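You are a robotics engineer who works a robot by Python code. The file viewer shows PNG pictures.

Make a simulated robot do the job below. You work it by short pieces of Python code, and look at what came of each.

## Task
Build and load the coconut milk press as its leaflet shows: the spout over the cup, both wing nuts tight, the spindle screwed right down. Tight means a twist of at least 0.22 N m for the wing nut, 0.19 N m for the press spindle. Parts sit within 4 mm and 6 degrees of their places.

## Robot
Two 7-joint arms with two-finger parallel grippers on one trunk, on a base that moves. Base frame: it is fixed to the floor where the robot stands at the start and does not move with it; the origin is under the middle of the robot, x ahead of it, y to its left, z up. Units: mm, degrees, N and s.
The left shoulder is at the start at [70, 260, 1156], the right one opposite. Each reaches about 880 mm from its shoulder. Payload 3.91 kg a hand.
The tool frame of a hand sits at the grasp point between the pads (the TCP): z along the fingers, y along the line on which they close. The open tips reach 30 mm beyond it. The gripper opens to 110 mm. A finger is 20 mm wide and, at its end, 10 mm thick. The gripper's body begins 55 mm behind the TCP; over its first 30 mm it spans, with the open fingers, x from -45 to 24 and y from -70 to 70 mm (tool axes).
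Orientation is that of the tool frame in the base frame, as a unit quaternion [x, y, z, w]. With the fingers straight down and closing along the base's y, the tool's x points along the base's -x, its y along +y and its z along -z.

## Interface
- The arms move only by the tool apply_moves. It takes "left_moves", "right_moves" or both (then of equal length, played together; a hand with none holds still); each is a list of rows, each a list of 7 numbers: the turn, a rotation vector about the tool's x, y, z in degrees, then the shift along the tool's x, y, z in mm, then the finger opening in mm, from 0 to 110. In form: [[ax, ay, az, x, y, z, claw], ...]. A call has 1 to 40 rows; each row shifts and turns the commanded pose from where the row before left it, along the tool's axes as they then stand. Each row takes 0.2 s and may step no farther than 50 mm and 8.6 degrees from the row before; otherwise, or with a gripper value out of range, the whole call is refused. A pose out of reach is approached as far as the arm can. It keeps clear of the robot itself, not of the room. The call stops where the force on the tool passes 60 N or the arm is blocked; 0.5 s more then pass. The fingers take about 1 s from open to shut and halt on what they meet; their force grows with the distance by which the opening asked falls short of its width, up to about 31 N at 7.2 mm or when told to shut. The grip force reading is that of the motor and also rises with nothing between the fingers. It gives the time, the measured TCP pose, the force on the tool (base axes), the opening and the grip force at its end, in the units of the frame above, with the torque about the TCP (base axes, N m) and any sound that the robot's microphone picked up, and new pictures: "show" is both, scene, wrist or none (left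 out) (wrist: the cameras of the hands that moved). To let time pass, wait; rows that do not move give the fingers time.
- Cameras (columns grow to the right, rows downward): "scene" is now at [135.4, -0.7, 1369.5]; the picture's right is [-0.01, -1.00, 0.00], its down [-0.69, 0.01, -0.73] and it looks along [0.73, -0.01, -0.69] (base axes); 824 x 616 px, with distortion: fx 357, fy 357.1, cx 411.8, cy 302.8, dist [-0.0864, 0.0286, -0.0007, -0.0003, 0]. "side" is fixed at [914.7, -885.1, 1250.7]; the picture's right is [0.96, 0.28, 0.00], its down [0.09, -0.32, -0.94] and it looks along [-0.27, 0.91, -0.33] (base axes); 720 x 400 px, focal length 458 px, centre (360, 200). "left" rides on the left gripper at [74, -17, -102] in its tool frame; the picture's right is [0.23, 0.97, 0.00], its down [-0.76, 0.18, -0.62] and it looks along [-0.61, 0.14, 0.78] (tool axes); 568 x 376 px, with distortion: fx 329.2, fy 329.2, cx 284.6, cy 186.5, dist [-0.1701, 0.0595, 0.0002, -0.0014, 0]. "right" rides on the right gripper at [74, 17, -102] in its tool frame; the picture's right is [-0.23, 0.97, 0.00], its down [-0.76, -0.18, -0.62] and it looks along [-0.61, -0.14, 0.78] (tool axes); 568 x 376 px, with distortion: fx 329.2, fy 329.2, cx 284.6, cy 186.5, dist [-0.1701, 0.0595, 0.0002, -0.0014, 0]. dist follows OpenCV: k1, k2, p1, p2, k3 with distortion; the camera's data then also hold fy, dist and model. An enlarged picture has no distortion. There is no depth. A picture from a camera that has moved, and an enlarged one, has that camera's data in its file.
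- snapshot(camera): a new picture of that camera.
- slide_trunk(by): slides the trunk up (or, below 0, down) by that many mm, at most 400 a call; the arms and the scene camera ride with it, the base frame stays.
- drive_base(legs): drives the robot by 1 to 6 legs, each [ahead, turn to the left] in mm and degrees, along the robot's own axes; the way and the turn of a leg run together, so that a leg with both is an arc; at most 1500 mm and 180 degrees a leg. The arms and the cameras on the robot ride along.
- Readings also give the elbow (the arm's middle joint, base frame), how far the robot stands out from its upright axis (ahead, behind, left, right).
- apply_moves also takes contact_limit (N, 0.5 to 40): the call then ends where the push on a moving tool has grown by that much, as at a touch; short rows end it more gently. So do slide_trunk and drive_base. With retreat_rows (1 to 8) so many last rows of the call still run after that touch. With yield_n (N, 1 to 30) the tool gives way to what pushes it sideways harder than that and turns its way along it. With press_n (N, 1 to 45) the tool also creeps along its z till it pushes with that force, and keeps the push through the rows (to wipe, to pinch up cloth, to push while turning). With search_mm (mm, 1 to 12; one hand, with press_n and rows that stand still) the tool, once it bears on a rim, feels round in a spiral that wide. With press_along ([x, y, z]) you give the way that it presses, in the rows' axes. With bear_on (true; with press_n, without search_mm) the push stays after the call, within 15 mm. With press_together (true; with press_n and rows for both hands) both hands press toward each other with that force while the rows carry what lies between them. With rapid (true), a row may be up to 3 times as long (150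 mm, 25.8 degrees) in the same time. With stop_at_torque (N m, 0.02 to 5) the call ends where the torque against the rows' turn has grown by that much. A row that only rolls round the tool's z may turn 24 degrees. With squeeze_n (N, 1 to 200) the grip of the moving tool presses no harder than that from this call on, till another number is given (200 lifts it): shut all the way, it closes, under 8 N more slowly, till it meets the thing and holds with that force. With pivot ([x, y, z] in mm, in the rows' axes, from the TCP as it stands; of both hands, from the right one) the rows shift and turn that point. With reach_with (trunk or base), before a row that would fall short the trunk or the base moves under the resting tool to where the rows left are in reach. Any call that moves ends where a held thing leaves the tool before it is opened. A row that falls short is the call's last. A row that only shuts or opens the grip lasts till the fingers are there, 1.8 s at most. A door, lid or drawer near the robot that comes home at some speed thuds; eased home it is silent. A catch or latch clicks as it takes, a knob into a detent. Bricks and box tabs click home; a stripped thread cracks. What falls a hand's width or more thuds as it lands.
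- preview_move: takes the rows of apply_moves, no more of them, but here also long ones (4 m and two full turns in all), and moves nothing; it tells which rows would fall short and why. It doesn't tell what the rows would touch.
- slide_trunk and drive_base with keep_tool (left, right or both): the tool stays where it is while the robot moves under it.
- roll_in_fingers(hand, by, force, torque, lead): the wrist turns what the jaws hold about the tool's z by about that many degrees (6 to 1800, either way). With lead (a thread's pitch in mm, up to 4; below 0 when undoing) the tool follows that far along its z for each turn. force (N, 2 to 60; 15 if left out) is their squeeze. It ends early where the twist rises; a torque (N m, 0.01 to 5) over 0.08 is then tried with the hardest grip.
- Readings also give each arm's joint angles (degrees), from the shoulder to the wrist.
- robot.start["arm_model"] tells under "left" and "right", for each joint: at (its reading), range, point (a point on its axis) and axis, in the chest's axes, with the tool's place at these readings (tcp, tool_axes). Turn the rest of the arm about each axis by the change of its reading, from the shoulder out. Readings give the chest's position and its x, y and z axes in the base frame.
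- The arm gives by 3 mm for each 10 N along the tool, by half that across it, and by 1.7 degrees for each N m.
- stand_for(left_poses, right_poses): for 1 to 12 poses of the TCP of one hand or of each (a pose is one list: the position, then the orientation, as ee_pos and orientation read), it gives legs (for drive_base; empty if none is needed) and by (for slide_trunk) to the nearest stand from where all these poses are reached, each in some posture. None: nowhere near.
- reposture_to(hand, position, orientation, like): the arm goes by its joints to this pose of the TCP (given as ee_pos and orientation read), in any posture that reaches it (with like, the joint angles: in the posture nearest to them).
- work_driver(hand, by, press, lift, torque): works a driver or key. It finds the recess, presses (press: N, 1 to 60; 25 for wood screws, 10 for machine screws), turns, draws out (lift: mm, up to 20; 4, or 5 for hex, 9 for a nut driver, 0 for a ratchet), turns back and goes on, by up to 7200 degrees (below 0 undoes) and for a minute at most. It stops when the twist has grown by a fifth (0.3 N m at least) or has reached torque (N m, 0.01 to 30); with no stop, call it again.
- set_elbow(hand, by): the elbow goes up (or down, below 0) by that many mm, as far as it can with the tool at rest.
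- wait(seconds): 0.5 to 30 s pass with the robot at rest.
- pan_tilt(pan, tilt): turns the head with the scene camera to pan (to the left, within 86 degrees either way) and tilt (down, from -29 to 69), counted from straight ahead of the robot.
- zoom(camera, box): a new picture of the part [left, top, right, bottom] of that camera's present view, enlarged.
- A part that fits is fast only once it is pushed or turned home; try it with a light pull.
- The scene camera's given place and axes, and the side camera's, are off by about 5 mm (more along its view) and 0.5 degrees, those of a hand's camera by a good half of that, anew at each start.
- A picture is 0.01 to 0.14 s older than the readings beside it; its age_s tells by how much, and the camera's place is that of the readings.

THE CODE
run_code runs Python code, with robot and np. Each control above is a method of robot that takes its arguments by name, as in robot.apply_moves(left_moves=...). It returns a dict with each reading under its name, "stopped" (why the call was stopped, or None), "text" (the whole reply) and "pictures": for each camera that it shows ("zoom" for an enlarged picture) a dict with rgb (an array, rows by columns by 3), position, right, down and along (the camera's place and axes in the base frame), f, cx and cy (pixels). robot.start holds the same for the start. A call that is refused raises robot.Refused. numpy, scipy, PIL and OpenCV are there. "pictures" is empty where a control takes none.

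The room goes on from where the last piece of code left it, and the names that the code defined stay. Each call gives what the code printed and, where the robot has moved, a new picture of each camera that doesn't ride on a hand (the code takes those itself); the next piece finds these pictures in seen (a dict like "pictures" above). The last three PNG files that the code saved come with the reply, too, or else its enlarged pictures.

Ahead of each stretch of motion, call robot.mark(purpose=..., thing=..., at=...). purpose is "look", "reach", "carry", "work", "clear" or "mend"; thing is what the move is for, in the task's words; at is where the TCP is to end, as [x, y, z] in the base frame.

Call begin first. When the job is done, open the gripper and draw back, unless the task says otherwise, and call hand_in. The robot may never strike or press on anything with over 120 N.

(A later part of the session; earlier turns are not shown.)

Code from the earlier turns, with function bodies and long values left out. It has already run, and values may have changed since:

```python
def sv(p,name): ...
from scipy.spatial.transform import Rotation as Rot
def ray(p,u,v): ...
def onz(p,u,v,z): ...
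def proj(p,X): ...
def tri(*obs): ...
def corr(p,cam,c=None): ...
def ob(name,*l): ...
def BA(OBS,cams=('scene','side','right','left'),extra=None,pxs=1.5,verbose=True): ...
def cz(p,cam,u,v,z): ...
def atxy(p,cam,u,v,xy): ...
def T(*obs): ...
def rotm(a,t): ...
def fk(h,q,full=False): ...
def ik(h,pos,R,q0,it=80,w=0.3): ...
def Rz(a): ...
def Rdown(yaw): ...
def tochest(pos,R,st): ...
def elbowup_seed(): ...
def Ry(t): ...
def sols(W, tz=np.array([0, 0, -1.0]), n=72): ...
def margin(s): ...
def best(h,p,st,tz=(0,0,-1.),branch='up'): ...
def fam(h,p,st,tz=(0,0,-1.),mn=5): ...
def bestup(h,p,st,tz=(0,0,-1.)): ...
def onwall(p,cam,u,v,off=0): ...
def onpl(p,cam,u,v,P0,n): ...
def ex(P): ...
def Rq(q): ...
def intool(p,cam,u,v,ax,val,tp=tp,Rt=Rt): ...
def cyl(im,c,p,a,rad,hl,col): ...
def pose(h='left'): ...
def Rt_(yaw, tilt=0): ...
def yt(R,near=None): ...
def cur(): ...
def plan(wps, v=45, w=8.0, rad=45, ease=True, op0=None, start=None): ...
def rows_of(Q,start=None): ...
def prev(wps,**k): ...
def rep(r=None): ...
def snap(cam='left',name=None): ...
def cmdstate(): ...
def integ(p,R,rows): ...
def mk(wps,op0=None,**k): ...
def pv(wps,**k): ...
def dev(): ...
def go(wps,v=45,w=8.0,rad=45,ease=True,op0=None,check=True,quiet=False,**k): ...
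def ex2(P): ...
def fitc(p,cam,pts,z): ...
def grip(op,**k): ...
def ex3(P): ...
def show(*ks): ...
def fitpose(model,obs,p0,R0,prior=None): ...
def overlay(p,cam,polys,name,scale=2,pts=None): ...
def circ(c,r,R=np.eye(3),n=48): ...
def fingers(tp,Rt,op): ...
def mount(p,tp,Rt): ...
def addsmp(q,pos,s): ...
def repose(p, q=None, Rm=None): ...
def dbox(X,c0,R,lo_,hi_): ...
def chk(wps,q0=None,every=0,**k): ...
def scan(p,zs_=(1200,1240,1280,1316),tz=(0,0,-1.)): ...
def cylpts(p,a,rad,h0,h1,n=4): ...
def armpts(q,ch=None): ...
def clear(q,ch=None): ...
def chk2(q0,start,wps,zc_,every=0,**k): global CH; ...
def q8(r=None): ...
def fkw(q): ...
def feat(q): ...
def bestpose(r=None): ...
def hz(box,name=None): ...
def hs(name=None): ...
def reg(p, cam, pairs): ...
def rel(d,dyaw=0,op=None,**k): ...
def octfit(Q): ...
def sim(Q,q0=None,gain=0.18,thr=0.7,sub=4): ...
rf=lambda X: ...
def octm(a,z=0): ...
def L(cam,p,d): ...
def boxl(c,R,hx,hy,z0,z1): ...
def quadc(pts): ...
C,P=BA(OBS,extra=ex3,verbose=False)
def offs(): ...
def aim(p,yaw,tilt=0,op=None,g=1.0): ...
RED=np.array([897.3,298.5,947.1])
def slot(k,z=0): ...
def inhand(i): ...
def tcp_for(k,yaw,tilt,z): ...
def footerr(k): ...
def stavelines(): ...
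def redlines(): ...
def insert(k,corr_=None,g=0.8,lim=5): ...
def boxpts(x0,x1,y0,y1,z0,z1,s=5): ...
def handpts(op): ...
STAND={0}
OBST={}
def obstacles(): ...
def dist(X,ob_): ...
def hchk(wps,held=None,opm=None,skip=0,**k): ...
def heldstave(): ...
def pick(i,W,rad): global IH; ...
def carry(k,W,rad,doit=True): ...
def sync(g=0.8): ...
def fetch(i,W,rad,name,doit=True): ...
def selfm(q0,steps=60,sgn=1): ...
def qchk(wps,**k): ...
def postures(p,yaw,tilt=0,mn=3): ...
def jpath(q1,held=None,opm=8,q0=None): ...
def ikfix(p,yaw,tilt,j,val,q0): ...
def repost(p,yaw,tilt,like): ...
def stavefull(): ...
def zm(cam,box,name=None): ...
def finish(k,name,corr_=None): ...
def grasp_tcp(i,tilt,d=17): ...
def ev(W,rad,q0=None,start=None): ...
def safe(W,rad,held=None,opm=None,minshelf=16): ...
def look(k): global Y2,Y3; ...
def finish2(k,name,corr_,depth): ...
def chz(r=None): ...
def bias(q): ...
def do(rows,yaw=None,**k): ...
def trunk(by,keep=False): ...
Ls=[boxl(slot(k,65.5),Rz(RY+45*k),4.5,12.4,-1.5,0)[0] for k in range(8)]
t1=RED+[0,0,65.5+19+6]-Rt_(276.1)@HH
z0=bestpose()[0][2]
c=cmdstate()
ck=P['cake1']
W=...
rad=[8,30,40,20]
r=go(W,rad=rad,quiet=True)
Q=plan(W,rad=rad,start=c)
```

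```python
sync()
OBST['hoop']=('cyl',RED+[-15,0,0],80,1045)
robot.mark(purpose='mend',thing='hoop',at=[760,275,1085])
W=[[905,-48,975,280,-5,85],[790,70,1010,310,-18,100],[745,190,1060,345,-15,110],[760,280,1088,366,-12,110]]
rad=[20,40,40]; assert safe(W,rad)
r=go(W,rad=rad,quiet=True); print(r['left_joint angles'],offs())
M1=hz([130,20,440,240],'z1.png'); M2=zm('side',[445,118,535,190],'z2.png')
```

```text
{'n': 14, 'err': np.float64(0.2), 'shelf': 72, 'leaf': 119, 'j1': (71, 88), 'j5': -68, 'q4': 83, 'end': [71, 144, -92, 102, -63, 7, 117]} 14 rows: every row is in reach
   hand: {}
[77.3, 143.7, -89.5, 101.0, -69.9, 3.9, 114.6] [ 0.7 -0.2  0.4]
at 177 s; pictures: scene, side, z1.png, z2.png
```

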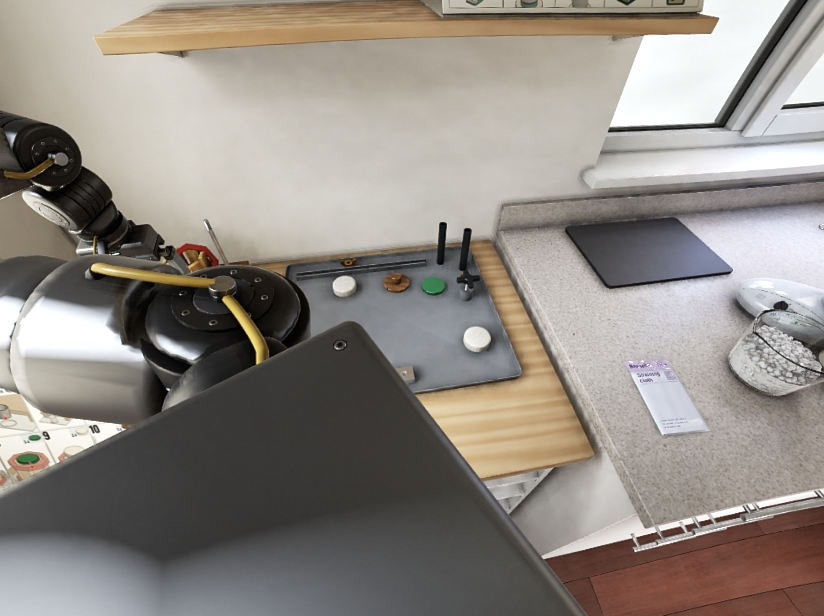

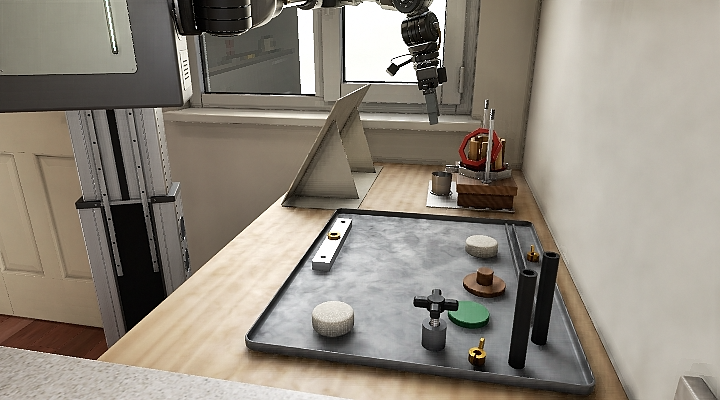

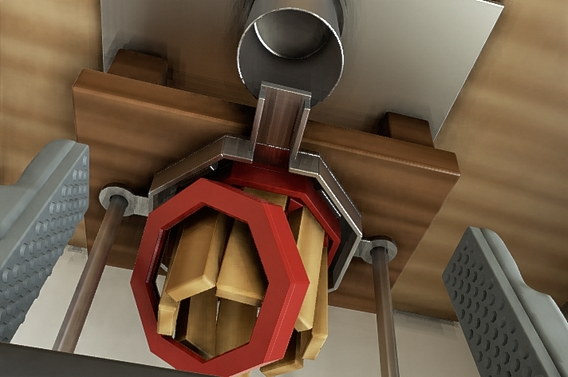

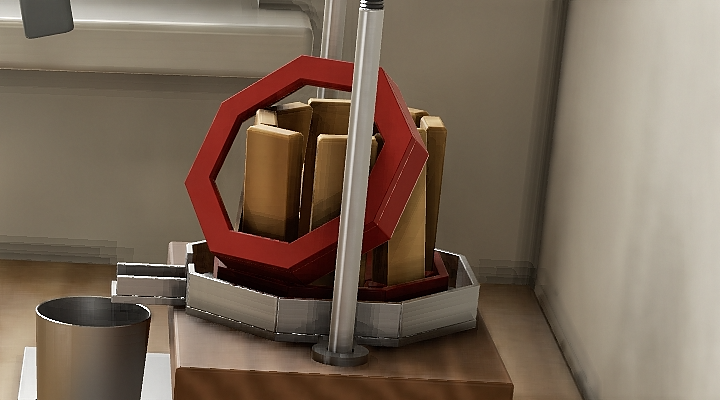

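```python
sd=[(303,56),(384,72),(417,139),(373,223),(293,268),(210,254),(184,184),(222,100)]   # clockwise seen from above
hd=[(203,179),(265,203),(293,286),(264,362),None,(150,349),(131,284),(149,215)]
OM=octm(50.85); n0=np.array([-.45,-.55,.7]); n0/=np.linalg.norm(n0)
best_=None
import io,contextlib
for sh in range(8):
    o=[((-i)%8,'side',M2,*uv) for i,uv in enumerate(sd)]+[((-(i+sh))%8,'left',M1,*uv) for i,uv in enumerate(hd) if uv]
    for a0 in (0,90,180,270):
        R0=Rot.align_vectors([n0],[[0,0,1]])[0].as_matrix()@Rz(a0)
        with contextlib.redirect_stdout(io.StringIO()): pp_,RR=fitpose(OM,o,np.array([875,275,1005.]),R0)
        e=np.mean([np.linalg.norm(proj(corr(p,cam),pp_+RR@OM[k])[0]-(u,v)) for k,cam,p,u,v in o])
        if best_ is None or e<best_[0]: best_=(e,sh,pp_,RR,o)
e,sh,ph,Rh,o=best_; print(e,sh); ph,Rh=fitpose(OM,o,ph,Rh); n=Rh[:,2]
print(ph,np.round(n,3).tolist(),'tilt',np.degrees(np.arccos(n[2])),'az',np.degrees(np.arctan2(n[1],n[0])))
for k in range(4):
    f=Rh@[np.cos(np.radians(45*k)),np.sin(np.radians(45*k)),0]; print(k,np.round(f,3).tolist(),'elev %.1f az %.1f'%(np.degrees(np.arcsin(f[2])),np.degrees(np.arctan2(f[1],f[0]))))
def hooplines(ph,Rh): return [np.array([ph+Rh@octm(a,z)[k%8] for k in range(9)]) for a,z in ((50.85,0),(38.65,0),(50.85,-19))]
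M3=zm('scene',[160,225,240,285])
overlay(M2,'side',hooplines(ph,Rh)+Ls,'z1.png',1.4); overlay(M1,'left',hooplines(ph,Rh)+Ls,'z2.png',1.7); overlay(M3,'scene',hooplines(ph,Rh)[:2]+Ls,'z3.png',1)
```

```text
2.400768283200525 5
  res mm [0.83, 1.94, 0.96, 1.24, 1.93, 1.05, 0.93, 1.53, 1.07, 0.74, 1.08, 0.63, 1.35, 1.33, 1.28] delta [-0.0, -0.0, -0.0, -0.0, 0.0, -0.0]
[880.4 271.9 998.3] [-0.432, -0.684, 0.588] tilt 53.99498914560699 az -122.27012312211791
0 [0.316, 0.495, 0.809] elev 54.0 az 57.4
1 [-0.374, 0.729, 0.574] elev 35.0 az 117.1
2 [-0.845, 0.535, 0.002] elev 0.1 az 147.6
3 [-0.821, 0.028, -0.57] elev -34.8 az 178.0
at 177 s; pictures: z1.png, z2.png, z3.png
```

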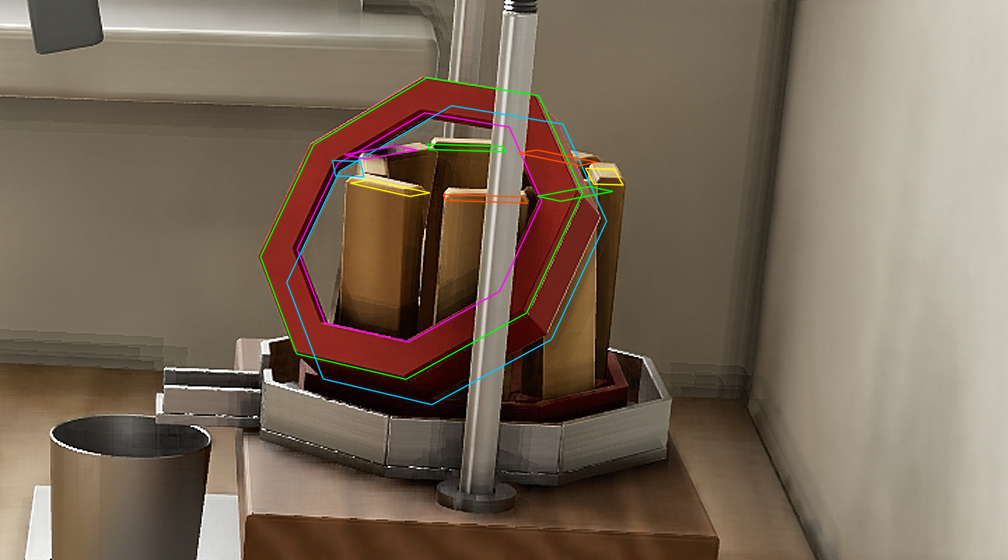

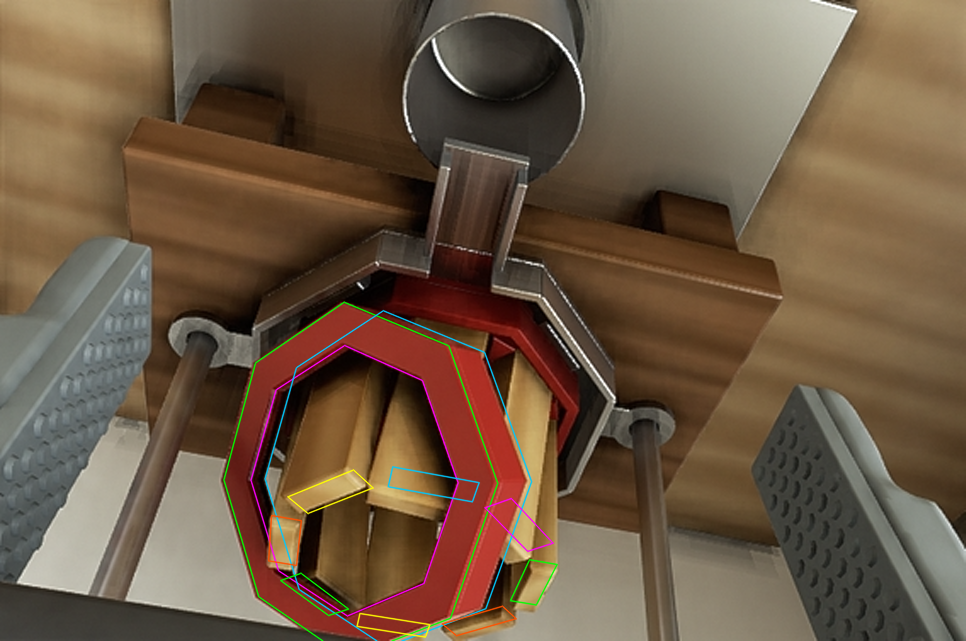

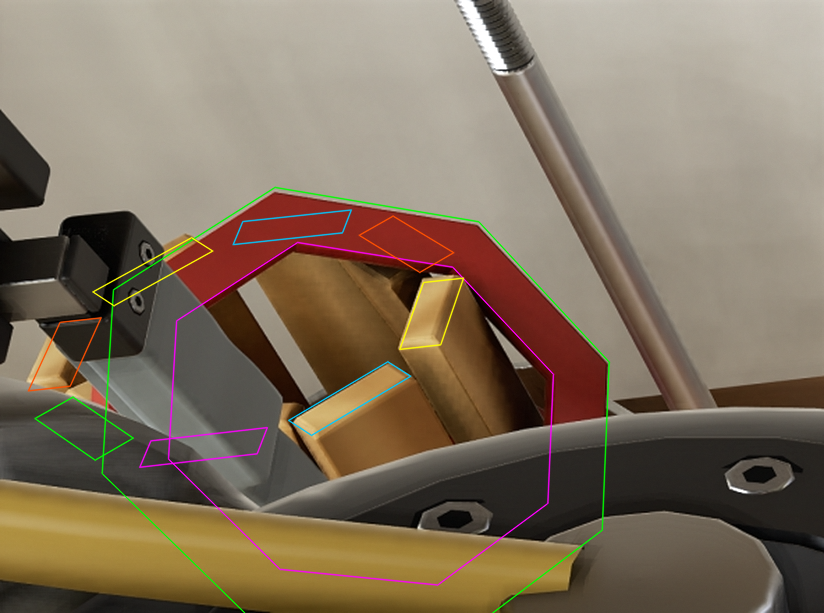

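```python
OBST.pop('hoop'); gc=ph-9.5*n; yh=237.6; sync()
W=[[790,292,1088,270,-4,110],[815,290,1086,yh,0,110],[gc[0],gc[1],1082,yh,0,110],[gc[0],gc[1],1050,yh,0,110]]
rad=[15,15,8]; assert safe(W,rad)
hchk(W+[[gc[0],gc[1],1011,yh,0,110]],rad=rad+[2])
r=go(W,rad=rad,quiet=True); print(r['left_joint angles'],offs(),clear(r['left_joint angles']))
bp=bestpose(); M1=hz([90,0,490,265]); overlay(M1,'left',hooplines(ph,Rh)+fingers(bp[0]-[0,0,39],bp[1],110),'z1.png',1.6)
```

```text
{'n': 20, 'err': np.float64(0.1), 'shelf': 32, 'leaf': 153, 'j1': (36, 75), 'j5': -67, 'q4': 66, 'end': [38, 115, -97, 67, -42, 38, -5]} 20 rows: every row is in reach
   hand: {'st3': 13.1, 'st4': 14.0, 'st6': 18.6, 'st7': 13.3, 'rodN': 13.8}
   hand: {'st3': 10.6, 'st4': 12.2, 'st6': 17.3, 'st7': 11.2, 'rodN': 13.1, 'rodF': 8.7}
[42.8, 114.3, -96.5, 64.6, -48.2, 36.3, -9.2] [ 0.2 -0.9 -1.6] {'shelf': np.float64(42.988169003154695), 'bracket': np.float64(65.9025504241111), 'leaflet': np.float64(184.41423357459706), 'wall': np.float64(96.60161039679643)}
at 181 s; pictures: scene, side, z1.png
```

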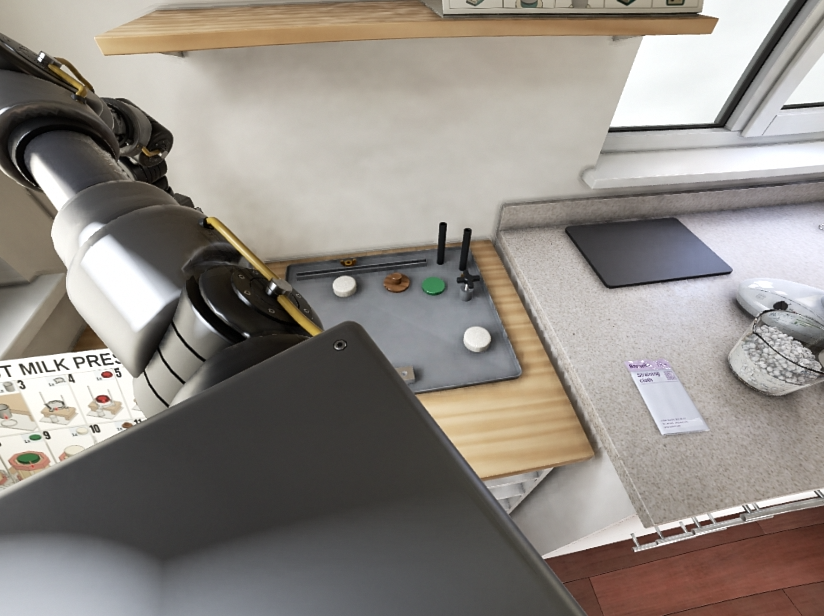

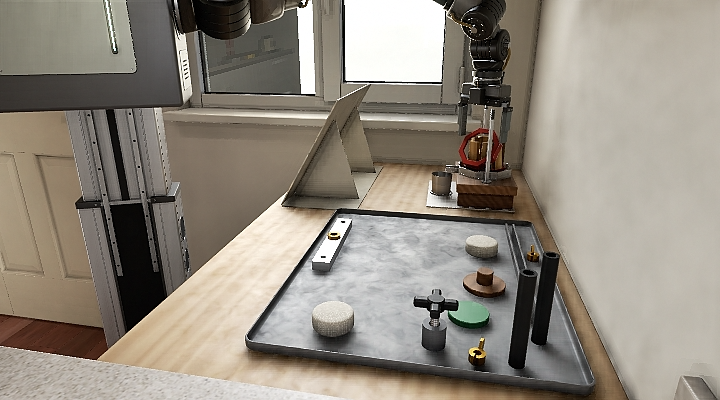

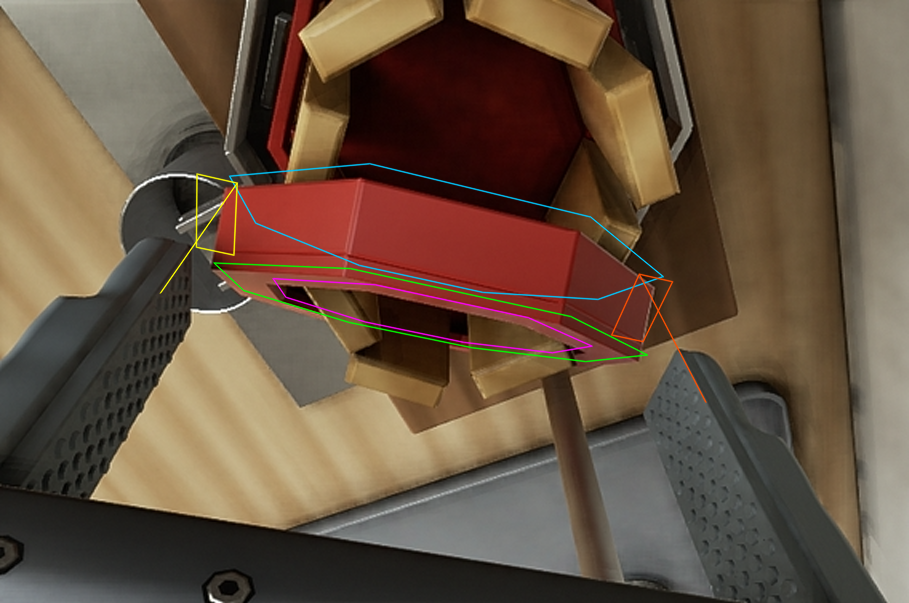

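```python
r=go([aim([gc[0],gc[1],1012],yh,g=0.5)],v=5,ease=False,contact_limit=3)
assert not r['stopped']
grip(0); bp=bestpose(); sync()
HP_=bp[1].T@(ph-bp[0]); HP_[1]=0; HR_=bp[1].T@Rh; print(HP_,np.round(HR_[:,2],3).tolist())
r=go([rel([-0.8,-1.3,8]),rel([-1.3,-2,28])],v=4,rad=2,ease=False,contact_limit=4)
M2=zm('side',[445,110,535,185]); overlay(M2,'side',Ls,'z2.png',1.3); M1=hz([90,0,490,265],'z1.png')
```

```text
stop: None | tcp [ 885.7  278.7 1013.4] yaw 237.90 tilt -0.10 roll -0.06 open 109.0 grip 0.2 F [-0.3, 0.2, 0.1] M [0.03, 0.04, 0.03]
   q [47.6, 111.5, -103.6, 63.5, -44.1, 34.8, -7.5] elbow [670.1, 195.2, 1385.6] chest z 1317.0 t 183.6
   >> left joints allow a turn about the tool's z of: [240.0, -210.0]
   meas-cmd [ 1.3 -0.1  0.6] [-0.06, 0.1, 0.3] right [157.0, -520.5, 1364.6]
stop: None | tcp [ 885.4  279.  1013. ] yaw 237.90 tilt -0.10 roll -0.06 open 100.9 grip 30.5 F [0.9, 0.3, 0.6] M [-0.02, 0.01, -0.05]
   q [47.7, 111.4, -103.8, 63.3, -44.1, 35.0, -7.5] elbow [668.9, 195.0, 1385.9] chest z 1317.0 t 184.5
   >> left joints allow a turn about the tool's z of: [240.0, -210.0]
[-7.9  0.  14.1] [-0.81, -0.003, -0.586]
stop: None | tcp [ 882.8  275.9 1039.8] yaw 237.90 tilt -0.10 roll -0.06 open 100.9 grip 30.6 F [-0.9, 0.7, 0.5] M [0.0, 0.02, 0.0]
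   q [44.0, 114.1, -98.0, 65.6, -47.0, 35.3, -8.2] elbow [660.6, 199.7, 1403.8] chest z 1317.0 t 186.5
   >> left joints allow a turn about the tool's z of: [240.0, -200.0]
   meas-cmd [-0.2 -0.8 -0.7] [-0.06, 0.1, 0.3] right [156.8, -520.5, 1364.5]
at 186 s; pictures: scene, side, z2.png, z1.png
```

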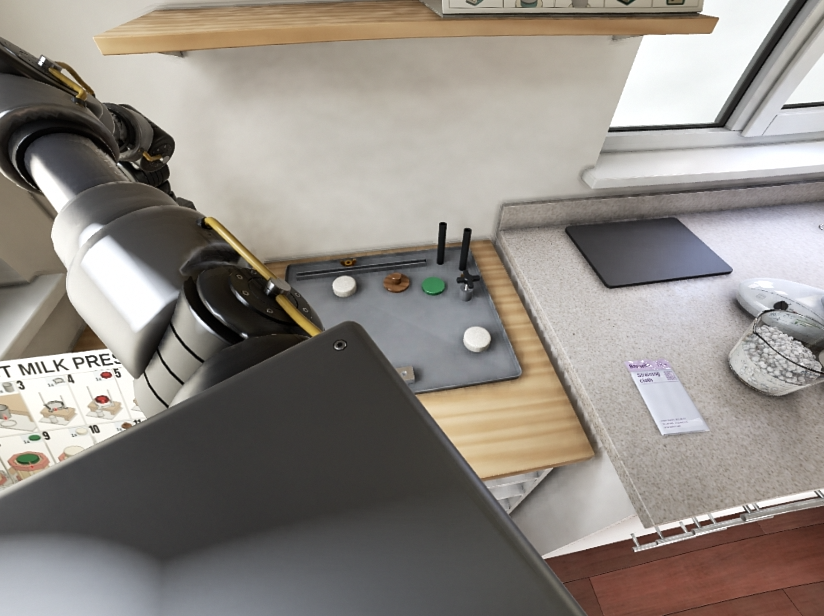

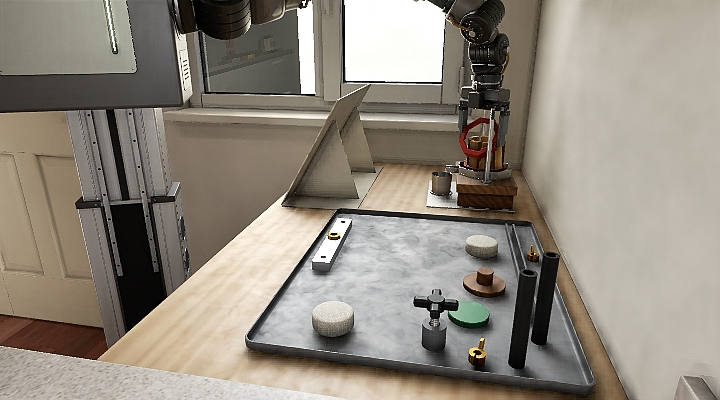

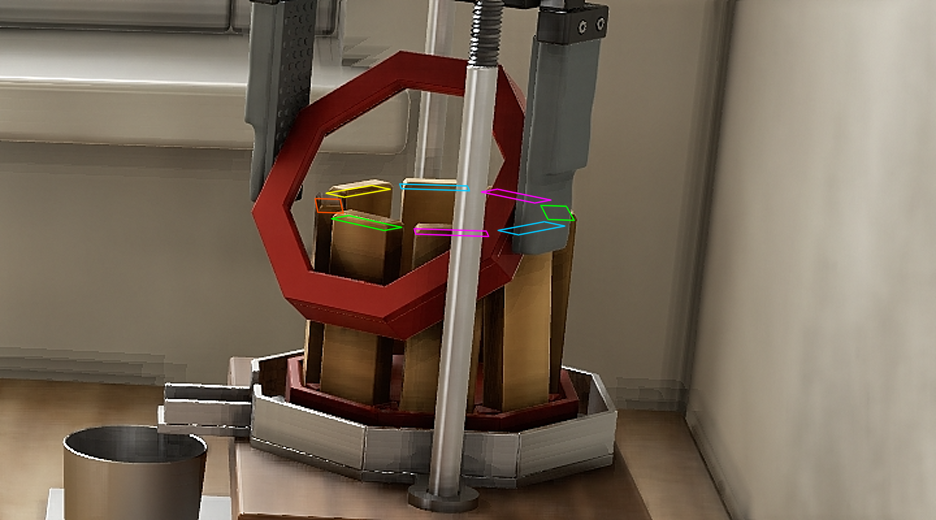

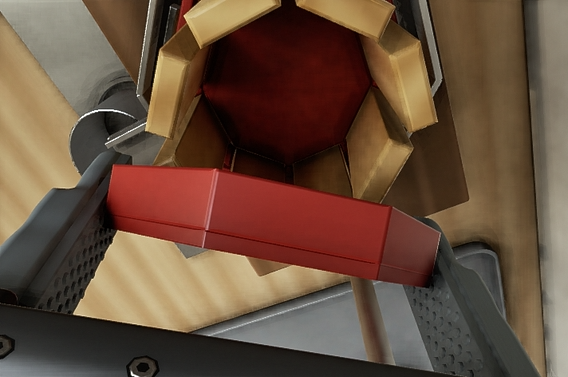

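```python
import inspect
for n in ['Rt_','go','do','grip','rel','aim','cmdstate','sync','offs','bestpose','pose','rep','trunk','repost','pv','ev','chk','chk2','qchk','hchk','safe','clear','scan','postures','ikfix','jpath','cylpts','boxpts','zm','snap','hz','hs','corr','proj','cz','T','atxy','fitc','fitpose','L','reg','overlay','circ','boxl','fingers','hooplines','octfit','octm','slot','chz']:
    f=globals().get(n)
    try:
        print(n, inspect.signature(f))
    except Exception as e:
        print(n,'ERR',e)
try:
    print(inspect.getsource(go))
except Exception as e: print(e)
print(OBST)
print(HP_,HR_)
print(cmdstate(), bestpose())
```

```text
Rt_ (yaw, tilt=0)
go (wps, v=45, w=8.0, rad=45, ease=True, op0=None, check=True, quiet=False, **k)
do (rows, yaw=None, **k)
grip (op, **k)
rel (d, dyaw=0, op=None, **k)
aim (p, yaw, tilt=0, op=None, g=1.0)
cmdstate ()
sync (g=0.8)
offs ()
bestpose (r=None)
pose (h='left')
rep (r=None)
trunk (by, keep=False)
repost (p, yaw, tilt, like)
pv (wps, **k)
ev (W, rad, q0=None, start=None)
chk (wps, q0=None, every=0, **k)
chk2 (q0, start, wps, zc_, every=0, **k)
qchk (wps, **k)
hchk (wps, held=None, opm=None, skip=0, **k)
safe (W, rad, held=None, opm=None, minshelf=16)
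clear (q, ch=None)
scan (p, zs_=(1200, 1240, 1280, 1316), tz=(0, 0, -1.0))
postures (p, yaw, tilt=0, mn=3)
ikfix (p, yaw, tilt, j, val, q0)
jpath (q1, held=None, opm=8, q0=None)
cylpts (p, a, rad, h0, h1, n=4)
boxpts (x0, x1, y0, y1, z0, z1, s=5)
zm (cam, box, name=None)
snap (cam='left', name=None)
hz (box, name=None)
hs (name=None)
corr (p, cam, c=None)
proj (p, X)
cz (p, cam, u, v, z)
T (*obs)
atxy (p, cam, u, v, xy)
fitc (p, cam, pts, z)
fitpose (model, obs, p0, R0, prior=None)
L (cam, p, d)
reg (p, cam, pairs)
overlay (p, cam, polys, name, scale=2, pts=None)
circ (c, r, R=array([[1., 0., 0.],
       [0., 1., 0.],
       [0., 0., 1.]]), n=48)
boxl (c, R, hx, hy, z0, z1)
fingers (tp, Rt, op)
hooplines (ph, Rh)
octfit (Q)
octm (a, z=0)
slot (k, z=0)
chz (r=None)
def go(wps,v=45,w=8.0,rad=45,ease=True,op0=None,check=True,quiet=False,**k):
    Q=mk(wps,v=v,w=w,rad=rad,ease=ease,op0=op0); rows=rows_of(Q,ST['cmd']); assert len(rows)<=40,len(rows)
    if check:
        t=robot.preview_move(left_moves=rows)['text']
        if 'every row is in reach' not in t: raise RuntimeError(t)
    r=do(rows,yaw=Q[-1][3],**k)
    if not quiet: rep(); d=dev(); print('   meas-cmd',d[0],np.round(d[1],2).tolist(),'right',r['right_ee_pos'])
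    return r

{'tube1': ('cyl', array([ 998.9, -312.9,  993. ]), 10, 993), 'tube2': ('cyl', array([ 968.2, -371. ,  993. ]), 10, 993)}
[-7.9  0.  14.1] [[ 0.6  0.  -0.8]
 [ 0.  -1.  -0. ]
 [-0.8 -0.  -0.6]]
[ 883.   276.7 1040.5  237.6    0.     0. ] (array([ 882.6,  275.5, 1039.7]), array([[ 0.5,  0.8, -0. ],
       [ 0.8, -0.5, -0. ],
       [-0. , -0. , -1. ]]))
at 186 s; pictures: none, as the robot has not moved
```

```python
p=snap('side','s0.png')
c=corr(p,'side'); print(proj(c,np.array([RED,RED+[0,0,150]])))
u,v=proj(c,np.array([RED+[0,0,90]]))[0]
pz=zm('side',[int(u-60),int(v-50),int(u+60),int(v+50)],'s1.png')
ps=snap('scene','s2.png')
```

```text
[[484.4 164.7]
 [489.5 105.7]]
at 186 s; pictures: s0.png, s1.png, s2.png
```

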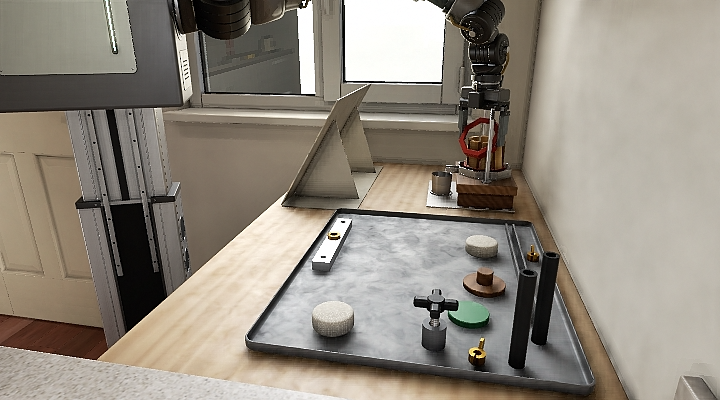

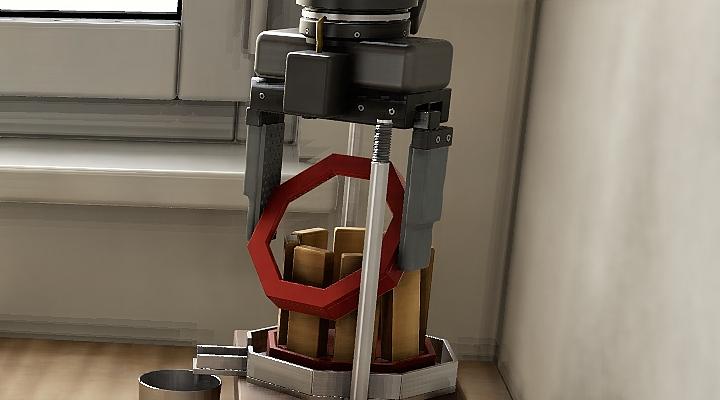

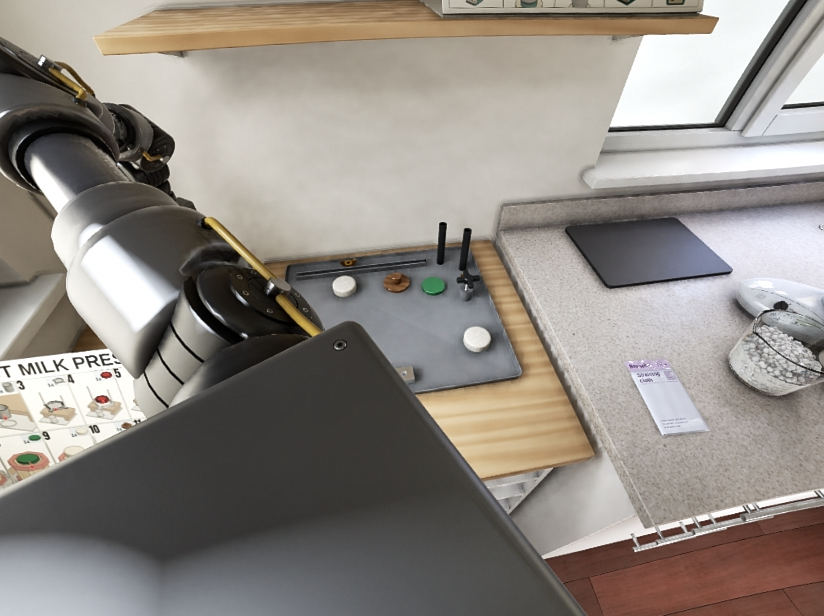

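```python
np.set_printoptions(precision=2,suppress=True)
print(HP_,HR_, STAND)
HH=np.concatenate([np.linspace(octm(50.85,z)[k],octm(50.85,z)[(k+1)%8],8) for k in range(8) for z in (0,-19)])@HR_.T+HP_
tl=-np.degrees(np.arctan2(0.81,0.586)); print(tl)
R1=Rt_(366.1,tl); print(R1@HR_)
def hoop_tcp(ztop,yaw=366.1,tilt=tl): 
    R=Rt_(yaw,tilt); return np.array([RED[0],RED[1],ztop])-R@HP_
print(hoop_tcp(1037),hoop_tcp(1016.7))
s=cmdstate()
for W in ([[s[0],s[1],1090,237.6,0,0],[800,275,1085,300,-20,0],[790,287,1060,366.1,tl,0],[*hoop_tcp(1045),366.1,tl,0]],
          [[s[0],s[1],1090,237.6,0,0],[815,275,1088,260,-10,0],[800,287,1065,366.1,tl,0],[*hoop_tcp(1045),366.1,tl,0]]):
    print(safe(W,[10,40,30],held=HH,opm=101))
```

```text
[-7.89  0.   14.14] [[ 0.59  0.   -0.81]
 [ 0.   -1.   -0.  ]
 [-0.81 -0.   -0.59]] {0, 1, 2, 3, 4, 5, 6, 7}
-54.11588683285603
[[-0.99  0.1   0.  ]
 [-0.1  -0.99 -0.  ]
 [-0.   -0.    1.  ]]
[ 881.31  296.79 1038.9 ] [ 881.31  296.79 1018.6 ]
{'n': 22, 'err': np.float64(0.1), 'shelf': 26, 'leaf': 60, 'j1': (39, 86), 'j5': -60, 'q4': 66, 'end': [70, 136, -127, 98, 11, -16, 113]} 22 rows: every row is in reach
   hand: {'st1': 22.9, 'st2': 9.9, 'st3': 10.0, 'st4': 8.2, 'st5': 15.5, 'st6': 9.9, 'st7': 6.8, 'rodN': 11.0, 'rodF': 16.1, 'held-st0': 13.7, 'held-st1': 13.9, 'held-st2': 14.4, 'held-st3': 11.5, 'held-st4': 6.2, 'held-st5': 2.7, 'held-st6': 6.1, 'held-st7': 8.0, 'held-rodN': 13.3}
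True
{'n': 21, 'err': np.float64(36.9), 'shelf': 28, 'leaf': 0, 'j1': (40, 159), 'j5': -84, 'q4': 66, 'end': [160, 147, -61, 90, -82, -50, 49]} 21 rows: every row is in reach
   hand: {'st1': 22.9, 'st2': 9.9, 'st3': 10.0, 'st4': 8.2, 'st5': 16.8, 'st6': 9.9, 'st7': 6.8, 'rodN': 11.0, 'rodF': 16.1, 'held-st0': 13.9, 'held-st1': 14.2, 'held-st2': 14.4, 'held-st3': 11.5, 'held-st4': 6.2, 'held-st5': 2.7, 'held-st6': 6.1, 'held-st7': 8.0, 'held-rodN': 13.2}
False
at 186 s; pictures: scene, side
```

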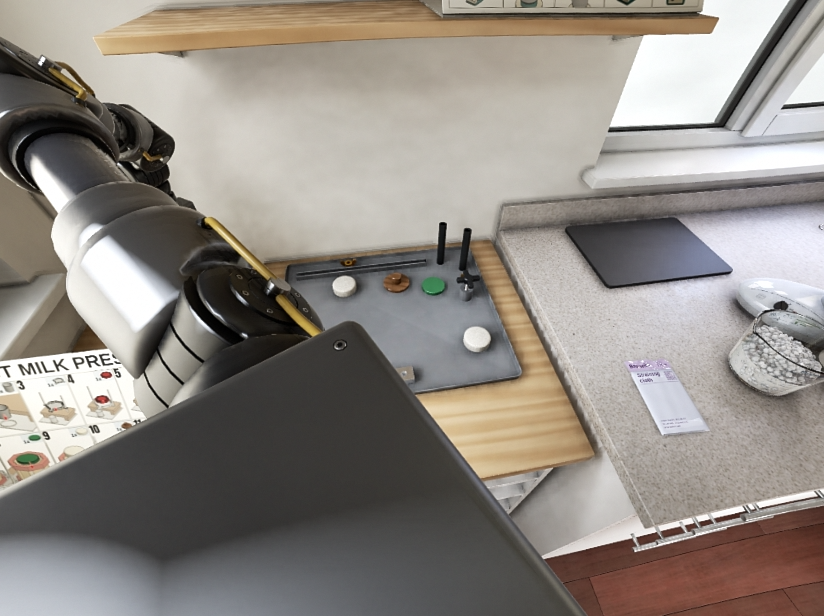

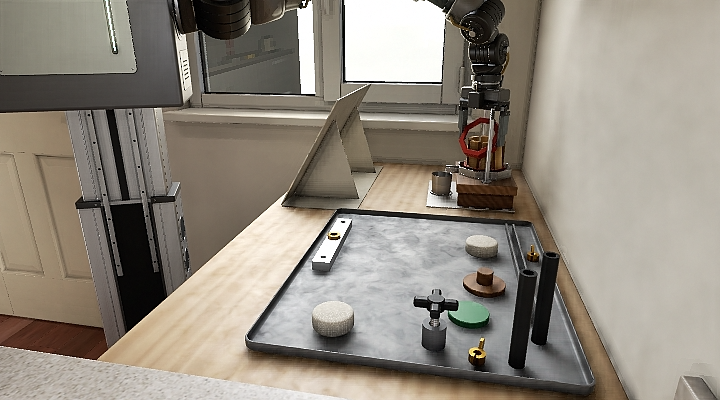

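```python
robot.mark(purpose='mend',thing='hoop',at=[882,275,1090])
W=[[882,275,1090,237.6,0,0]]
if safe(W,10,held=HH,opm=101):
    go(W,v=25)
    pz=zm('side',[int(u-60),int(v-65),int(u+60),int(v+35)],'s1.png')
```

```text
{'n': 2, 'err': np.float64(0.1), 'shelf': 22, 'leaf': 188, 'j1': (37, 40), 'j5': -51, 'q4': 66, 'end': [38, 118, -90, 67, -51, 38, -10]} 2 rows: every row is in reach
   hand: {'st3': 10.0, 'st4': 8.2, 'st6': 12.5, 'st7': 6.8, 'rodN': 10.8, 'held-st3': 11.5, 'held-st4': 6.2, 'held-st5': 2.7, 'held-st6': 6.1, 'held-st7': 8.0, 'held-rodN': 11.5}
stop: None | tcp [ 880.7  273.3 1090.1] yaw 237.90 tilt -0.10 roll -0.06 open 100.9 grip 31.0 F [-0.2, 0.2, 0.3] M [-0.01, -0.01, 0.02]
   q [39.4, 118.0, -89.4, 66.6, -53.7, 37.0, -11.4] elbow [651.7, 197.8, 1432.2] chest z 1317.5 t 187.7
   >> left joints allow a turn about the tool's z of: [240.0, -200.0]
   meas-cmd [-1.3 -1.7  0.1] [-0.06, 0.1, 0.3] right [156.9, -520.5, 1364.5]
at 188 s; pictures: scene, side, s1.png
```

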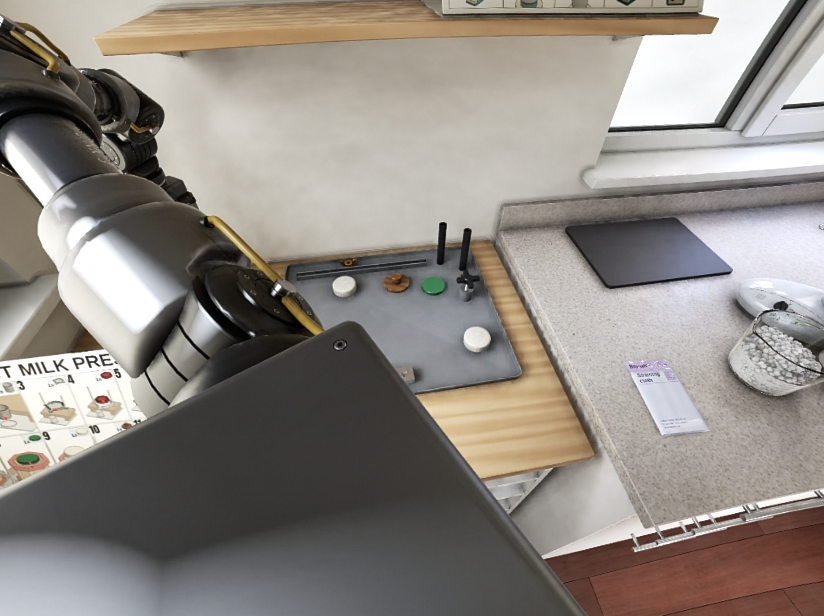

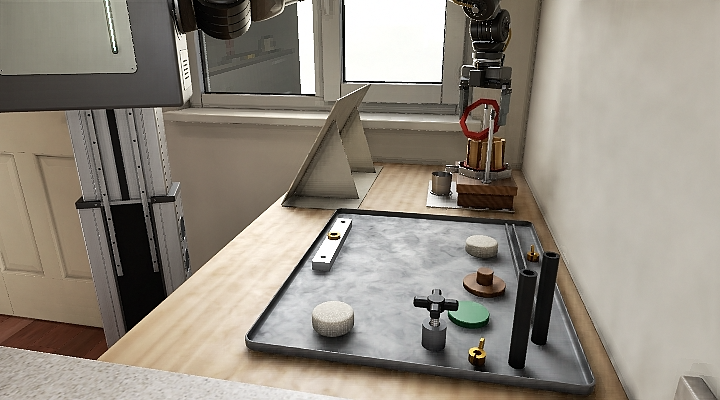

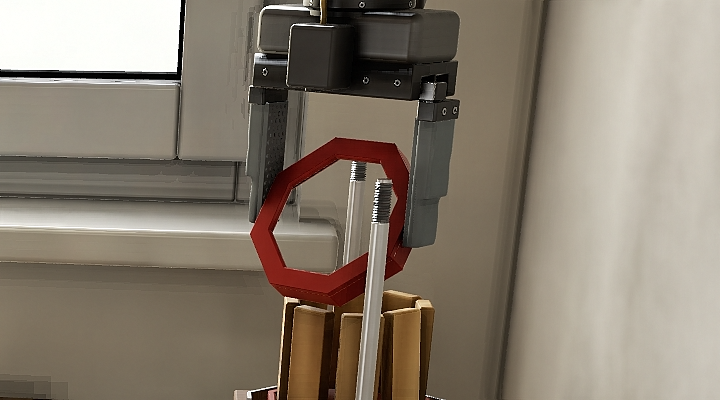

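```python
tgt=hoop_tcp(1045)
for W in ([[800,275,1085,300,-20,0],[790,287,1060,366.1,tl,0],[*tgt,366.1,tl,0]],
          [[815,278,1088,290,0,0],[810,288,1075,366.1,-25,0],[*tgt,366.1,tl,0]],
          [[825,282,1092,280,0,0],[825,290,1085,366.1,-10,0],[*(tgt+[-10,-1,12]),366.1,tl,0],[*tgt,366.1,tl,0]],
          [[825,282,1090,270,0,0],[825,290,1075,350,-20,0],[*(tgt+[-20,-2,8]),366.1,tl,0],[*tgt,366.1,tl,0]],
          ):
    print(safe(W,[30,30,30],held=HH,opm=101))
    qs=chk(W,rad=[30,30,30],every=3)
```

```text
{'n': 21, 'err': np.float64(0.1), 'shelf': 26, 'leaf': 60, 'j1': (41, 86), 'j5': -61, 'q4': 66, 'end': [70, 136, -127, 98, 11, -16, 113]} 21 rows: every row is in reach
   hand: {'st1': 22.9, 'st2': 9.9, 'st3': 15.5, 'st5': 15.5, 'st6': 9.9, 'st7': 22.9, 'rodN': 15.2, 'rodF': 16.1, 'held-st0': 13.7, 'held-st1': 13.9, 'held-st2': 14.4, 'held-st3': 14.3, 'held-st4': 14.2, 'held-st5': 11.4, 'held-st6': 13.1, 'held-st7': 13.7, 'held-rodN': 11.5}
True
{'shelf': (26, 0), 'bracket': (42, 0), 'leaflet': (60, 17), 'wall': (103, 0)} end q [  70.  136. -127.   98.   11.  -16.  113.] maxerr 0.1
0 [ 877.  275. 1090.  242.   -1.] [ 41. 118. -90.  66. -55.  38.  -9.] {'shelf': 26, 'bracket': 42, 'leaflet': 192, 'wall': 103}
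3 [ 848.  275. 1088.  264.   -8.] [ 52. 122. -94.  68. -60.  39.   7.] {'shelf': 56, 'bracket': 68, 'leaflet': 188, 'wall': 128}
6 [ 820.  275. 1086.  285.  -16.] [ 65. 129. -96.  74. -62.  36.  27.] {'shelf': 87, 'bracket': 100, 'leaflet': 183, 'wall': 170}
9 [ 804.  277. 1081.  307.  -24.] [ 78. 139. -96.  82. -60.  29.  46.] {'shelf': 131, 'bracket': 156, 'leaflet': 175, 'wall': 211}
12 [ 796.  280. 1075.  327.  -34.] [  73.  147. -109.   95.  -27.   24.   77.] {'shelf': 193, 'bracket': 225, 'leaflet': 136, 'wall': 247}
15 [ 795.  284. 1067.  348.  -45.] [  65.  147. -125.  105.    6.    4.   99.] {'shelf': 240, 'bracket': 264, 'leaflet': 83, 'wall': 280}
18 [ 830.  291. 1054.  366.  -54.] [  70.  143. -129.  107.   13.  -19.  107.] {'shelf': 248, 'bracket': 269, 'leaflet': 64, 'wall': 265}
{'n': 21, 'err': np.float64(0.1), 'shelf': 25, 'leaf': 76, 'j1': (41, 94), 'j5': -63, 'q4': 67, 'end': [94, 147, -112, 98, -16, -17, 94]} 21 rows: every row is in reach
   hand: {'st1': 22.9, 'st2': 9.9, 'st3': 16.7, 'st5': 17.1, 'st6': 9.9, 'st7': 22.9, 'rodN': 15.2, 'rodF': 16.1, 'held-st0': 12.0, 'held-st1': 11.7, 'held-st2': 13.7, 'held-st3': 12.1, 'held-st4': 8.3, 'held-st5': 9.4, 'held-st6': 13.1, 'held-st7': 11.5, 'held-rodN': 11.5}
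True
{'shelf': (25, 0), 'bracket': (41, 0), 'leaflet': (76, 20), 'wall': (106, 0)} end q [  94.  147. -112.   98.  -16.  -17.   94.] maxerr 0.1
0 [ 876.  275. 1090.  242.    0.] [ 42. 119. -90.  68. -55.  36.  -8.] {'shelf': 25, 'bracket': 41, 'leaflet': 193, 'wall': 106}
3 [ 846.  277. 1089.  266.    0.] [ 51. 123. -91.  75. -60.  29.  14.] {'shelf': 42, 'bracket': 54, 'leaflet': 192, 'wall': 136}
6 [ 824.  278. 1087.  289.   -2.] [ 57. 127. -92.  79. -63.  26.  36.] {'shelf': 59, 'bracket': 68, 'leaflet': 189, 'wall': 159}
9 [ 815.  281. 1084.  312.   -8.] [ 65. 131. -94.  82. -63.  24.  58.] {'shelf': 73, 'bracket': 92, 'leaflet': 185, 'wall': 182}
12 [ 812.  284. 1080.  335.  -15.] [ 74. 137. -94.  87. -60.  16.  80.] {'shelf': 99, 'bracket': 126, 'leaflet': 181, 'wall': 203}
15 [ 818.  288. 1074.  357.  -25.] [ 83. 143. -94.  96. -56.   1. 100.] {'shelf': 132, 'bracket': 165, 'leaflet': 167, 'wall': 221}
18 [ 858.  294. 1056.  366.  -45.] [  91.  147. -105.  100.  -32.  -15.  101.] {'shelf': 196, 'bracket': 225, 'leaflet': 113, 'wall': 220}
{'n': 22, 'err': np.float64(0.2), 'shelf': 25, 'leaf': 81, 'j1': (41, 91), 'j5': -64, 'q4': 67, 'end': [92, 146, -114, 98, -13, -17, 97]} 22 rows: every row is in reach
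   hand: {'st1': 22.9, 'st2': 9.9, 'st3': 23.1, 'st5': 23.1, 'st6': 9.9, 'st7': 22.9, 'rodN': 15.2, 'rodF': 16.1, 'held-st0': 14.2, 'held-st1': 14.3, 'held-st2': 14.4, 'held-st3': 13.9, 'held-st4': 10.5, 'held-st5': 10.5, 'held-st6': 13.1, 'held-st7': 14.1, 'held-rodN': 11.5}
True
{'shelf': (25, 0), 'bracket': (41, 0), 'leaflet': (81, 21), 'wall': (106, 0)} end q [  92.  146. -114.   98.  -13.  -17.   97.] maxerr 0.2
0 [ 876.  276. 1090.  242.    0.] [ 42. 119. -90.  68. -55.  36.  -8.] {'shelf': 25, 'bracket': 41, 'leaflet': 193, 'wall': 106}
3 [ 845.  280. 1091.  266.   -0.] [ 50. 123. -91.  74. -60.  29.  14.] {'shelf': 43, 'bracket': 54, 'leaflet': 192, 'wall': 136}
6 [ 830.  283. 1091.  290.   -2.] [ 56. 126. -92.  76. -64.  27.  36.] {'shelf': 56, 'bracket': 63, 'leaflet': 190, 'wall': 152}
9 [ 825.  285. 1089.  313.   -4.] [ 61. 128. -92.  78. -64.  25.  58.] {'shelf': 60, 'bracket': 73, 'leaflet': 187, 'wall': 163}
12 [ 826.  287. 1087.  337.   -7.] [ 66. 131. -92.  81. -64.  20.  82.] {'shelf': 67, 'bracket': 86, 'leaflet': 184, 'wall': 176}
15 [ 833.  290. 1081.  359.  -17.] [ 74. 136. -93.  88. -60.   8. 104.] {'shelf': 89, 'bracket': 116, 'leaflet': 179, 'wall': 189}
18 [ 855.  294. 1068.  366.  -38.] [ 88. 145. -99.  98. -43. -12. 105.] {'shelf': 162, 'bracket': 192, 'leaflet': 138, 'wall': 211}
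21 [ 881.  297. 1047.  366.  -54.] [  92.  146. -114.   98.  -13.  -17.   97.] {'shelf': 232, 'bracket': 251, 'leaflet': 81, 'wall': 214}
{'n': 21, 'err': np.float64(0.1), 'shelf': 26, 'leaf': 86, 'j1': (41, 90), 'j5': -62, 'q4': 68, 'end': [89, 145, -116, 98, -10, -16, 99]} 21 rows: every row is in reach
   hand: {'st1': 22.9, 'st2': 9.9, 'st3': 18.9, 'st5': 18.8, 'st6': 9.9, 'st7': 22.9, 'rodN': 15.2, 'rodF': 16.1, 'held-st0': 14.1, 'held-st1': 14.3, 'held-st2': 14.4, 'held-st3': 14.3, 'held-st4': 8.9, 'held-st5': 7.4, 'held-st6': 10.3, 'held-st7': 14.1, 'held-rodN': 11.5}
True
{'shelf': (26, 0), 'bracket': (42, 0), 'leaflet': (86, 20), 'wall': (108, 0)} end q [  89.  145. -116.   98.  -10.  -16.   99.] maxerr 0.1
0 [ 875.  276. 1090.  242.    0.] [ 42. 119. -90.  68. -55.  35.  -8.] {'shelf': 26, 'bracket': 42, 'leaflet': 193, 'wall': 108}
3 [ 840.  280. 1089.  265.   -1.] [ 51. 124. -92.  75. -60.  29.  13.] {'shelf': 47, 'bracket': 59, 'leaflet': 192, 'wall': 141}
6 [ 828.  284. 1086.  287.   -5.] [ 58. 127. -94.  76. -62.  29.  32.] {'shelf': 65, 'bracket': 74, 'leaflet': 188, 'wall': 157}
9 [ 825.  286. 1083.  310.  -10.] [ 66. 130. -95.  78. -62.  26.  53.] {'shelf': 79, 'bracket': 95, 'leaflet': 183, 'wall': 174}
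12 [ 827.  288. 1078.  332.  -17.] [ 75. 136. -94.  83. -60.  17.  74.] {'shelf': 103, 'bracket': 126, 'leaflet': 176, 'wall': 190}
15 [ 835.  291. 1070.  351.  -28.] [ 86. 143. -95.  92. -54.   2.  91.] {'shelf': 142, 'bracket': 172, 'leaflet': 153, 'wall': 210}
18 [ 856.  294. 1058.  363.  -48.] [  85.  147. -111.  101.  -19.  -12.  101.] {'shelf': 213, 'bracket': 236, 'leaflet': 111, 'wall': 228}
at 188 s; pictures: scene, side
```

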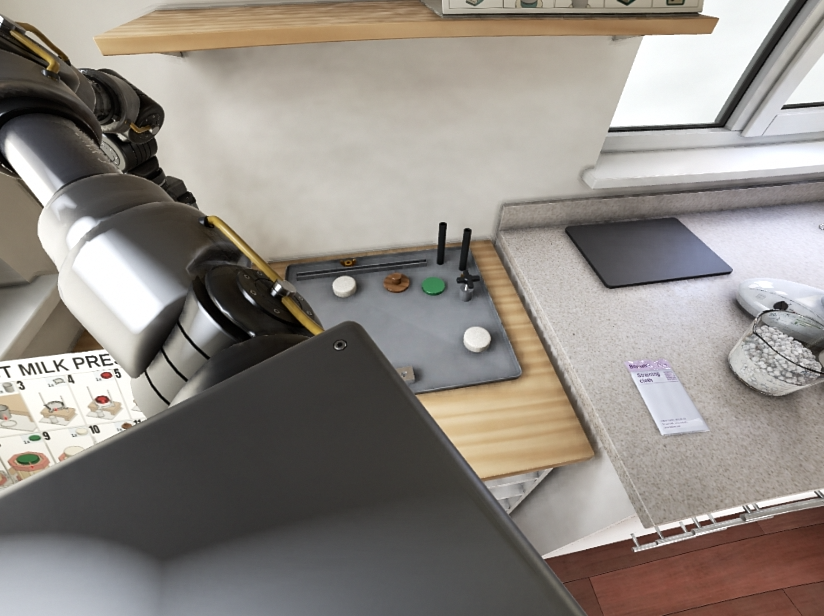

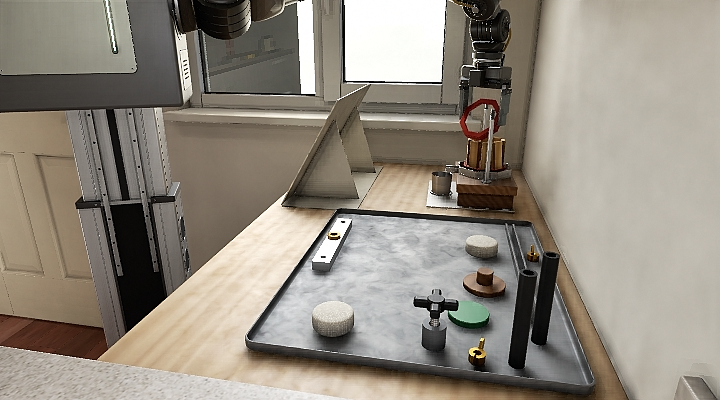

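```python
robot.mark(purpose='mend',thing='hoop',at=[float(x) for x in tgt])
W=[[825,282,1092,280,0,0],[825,290,1085,366.1,-10,0],[*(tgt+[-10,-1,12]),366.1,tl,0],[*tgt,366.1,tl,0]]
if safe(W,[30,30,30],held=HH,opm=101):
    go(W,rad=[30,30,30])
    pz=zm('side',[int(u-60),int(v-50),int(u+60),int(v+50)])
    tp,Rt=bestpose(); ph=tp+Rt@HP_; Rh=Rt@HR_
    print(tp,ph,Rh)
    overlay(pz,'side',hooplines(ph,Rh)+fingers(tp,Rt,101),'s1.png',scale=2)
    h=hs('h0.png')
    overlay(h,'left',hooplines(ph,Rh)+list(Ls),'h1.png',scale=2)
```

```text
{'n': 22, 'err': np.float64(0.2), 'shelf': 25, 'leaf': 81, 'j1': (41, 91), 'j5': -64, 'q4': 67, 'end': [92, 146, -114, 98, -13, -17, 97]} 22 rows: every row is in reach
   hand: {'st1': 22.9, 'st2': 9.9, 'st3': 23.1, 'st5': 23.1, 'st6': 9.9, 'st7': 22.9, 'rodN': 15.2, 'rodF': 16.1, 'held-st0': 14.2, 'held-st1': 14.3, 'held-st2': 14.4, 'held-st3': 13.9, 'held-st4': 10.5, 'held-st5': 10.5, 'held-st6': 13.1, 'held-st7': 14.1, 'held-rodN': 11.5}
stop: None | tcp [ 880.2  294.4 1045.9] yaw 366.05 tilt -54.21 roll -0.01 open 100.9 grip 30.6 F [0.0, 0.8, -0.6] M [0.01, 0.01, -0.01]
   q [89.1, 144.8, -116.4, 98.3, -9.8, -16.8, 98.5] elbow [458.7, 310.1, 1310.7] chest z 1319.0 t 192.8
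   >> left joints allow a turn about the tool's z of: [320.0, -70.0]
   meas-cmd [-1.11 -2.39 -1.  ] [0.0, -0.09, -0.05] right [156.7, -520.0, 1364.8]
[ 880.52  295.01 1046.16] [ 896.52  296.72 1044.28] [[-0.99  0.1  -0.  ]
 [-0.1  -0.99 -0.  ]
 [-0.   -0.    1.  ]]
at 193 s; pictures: scene, side, s1.png, h0.png, h1.png
```

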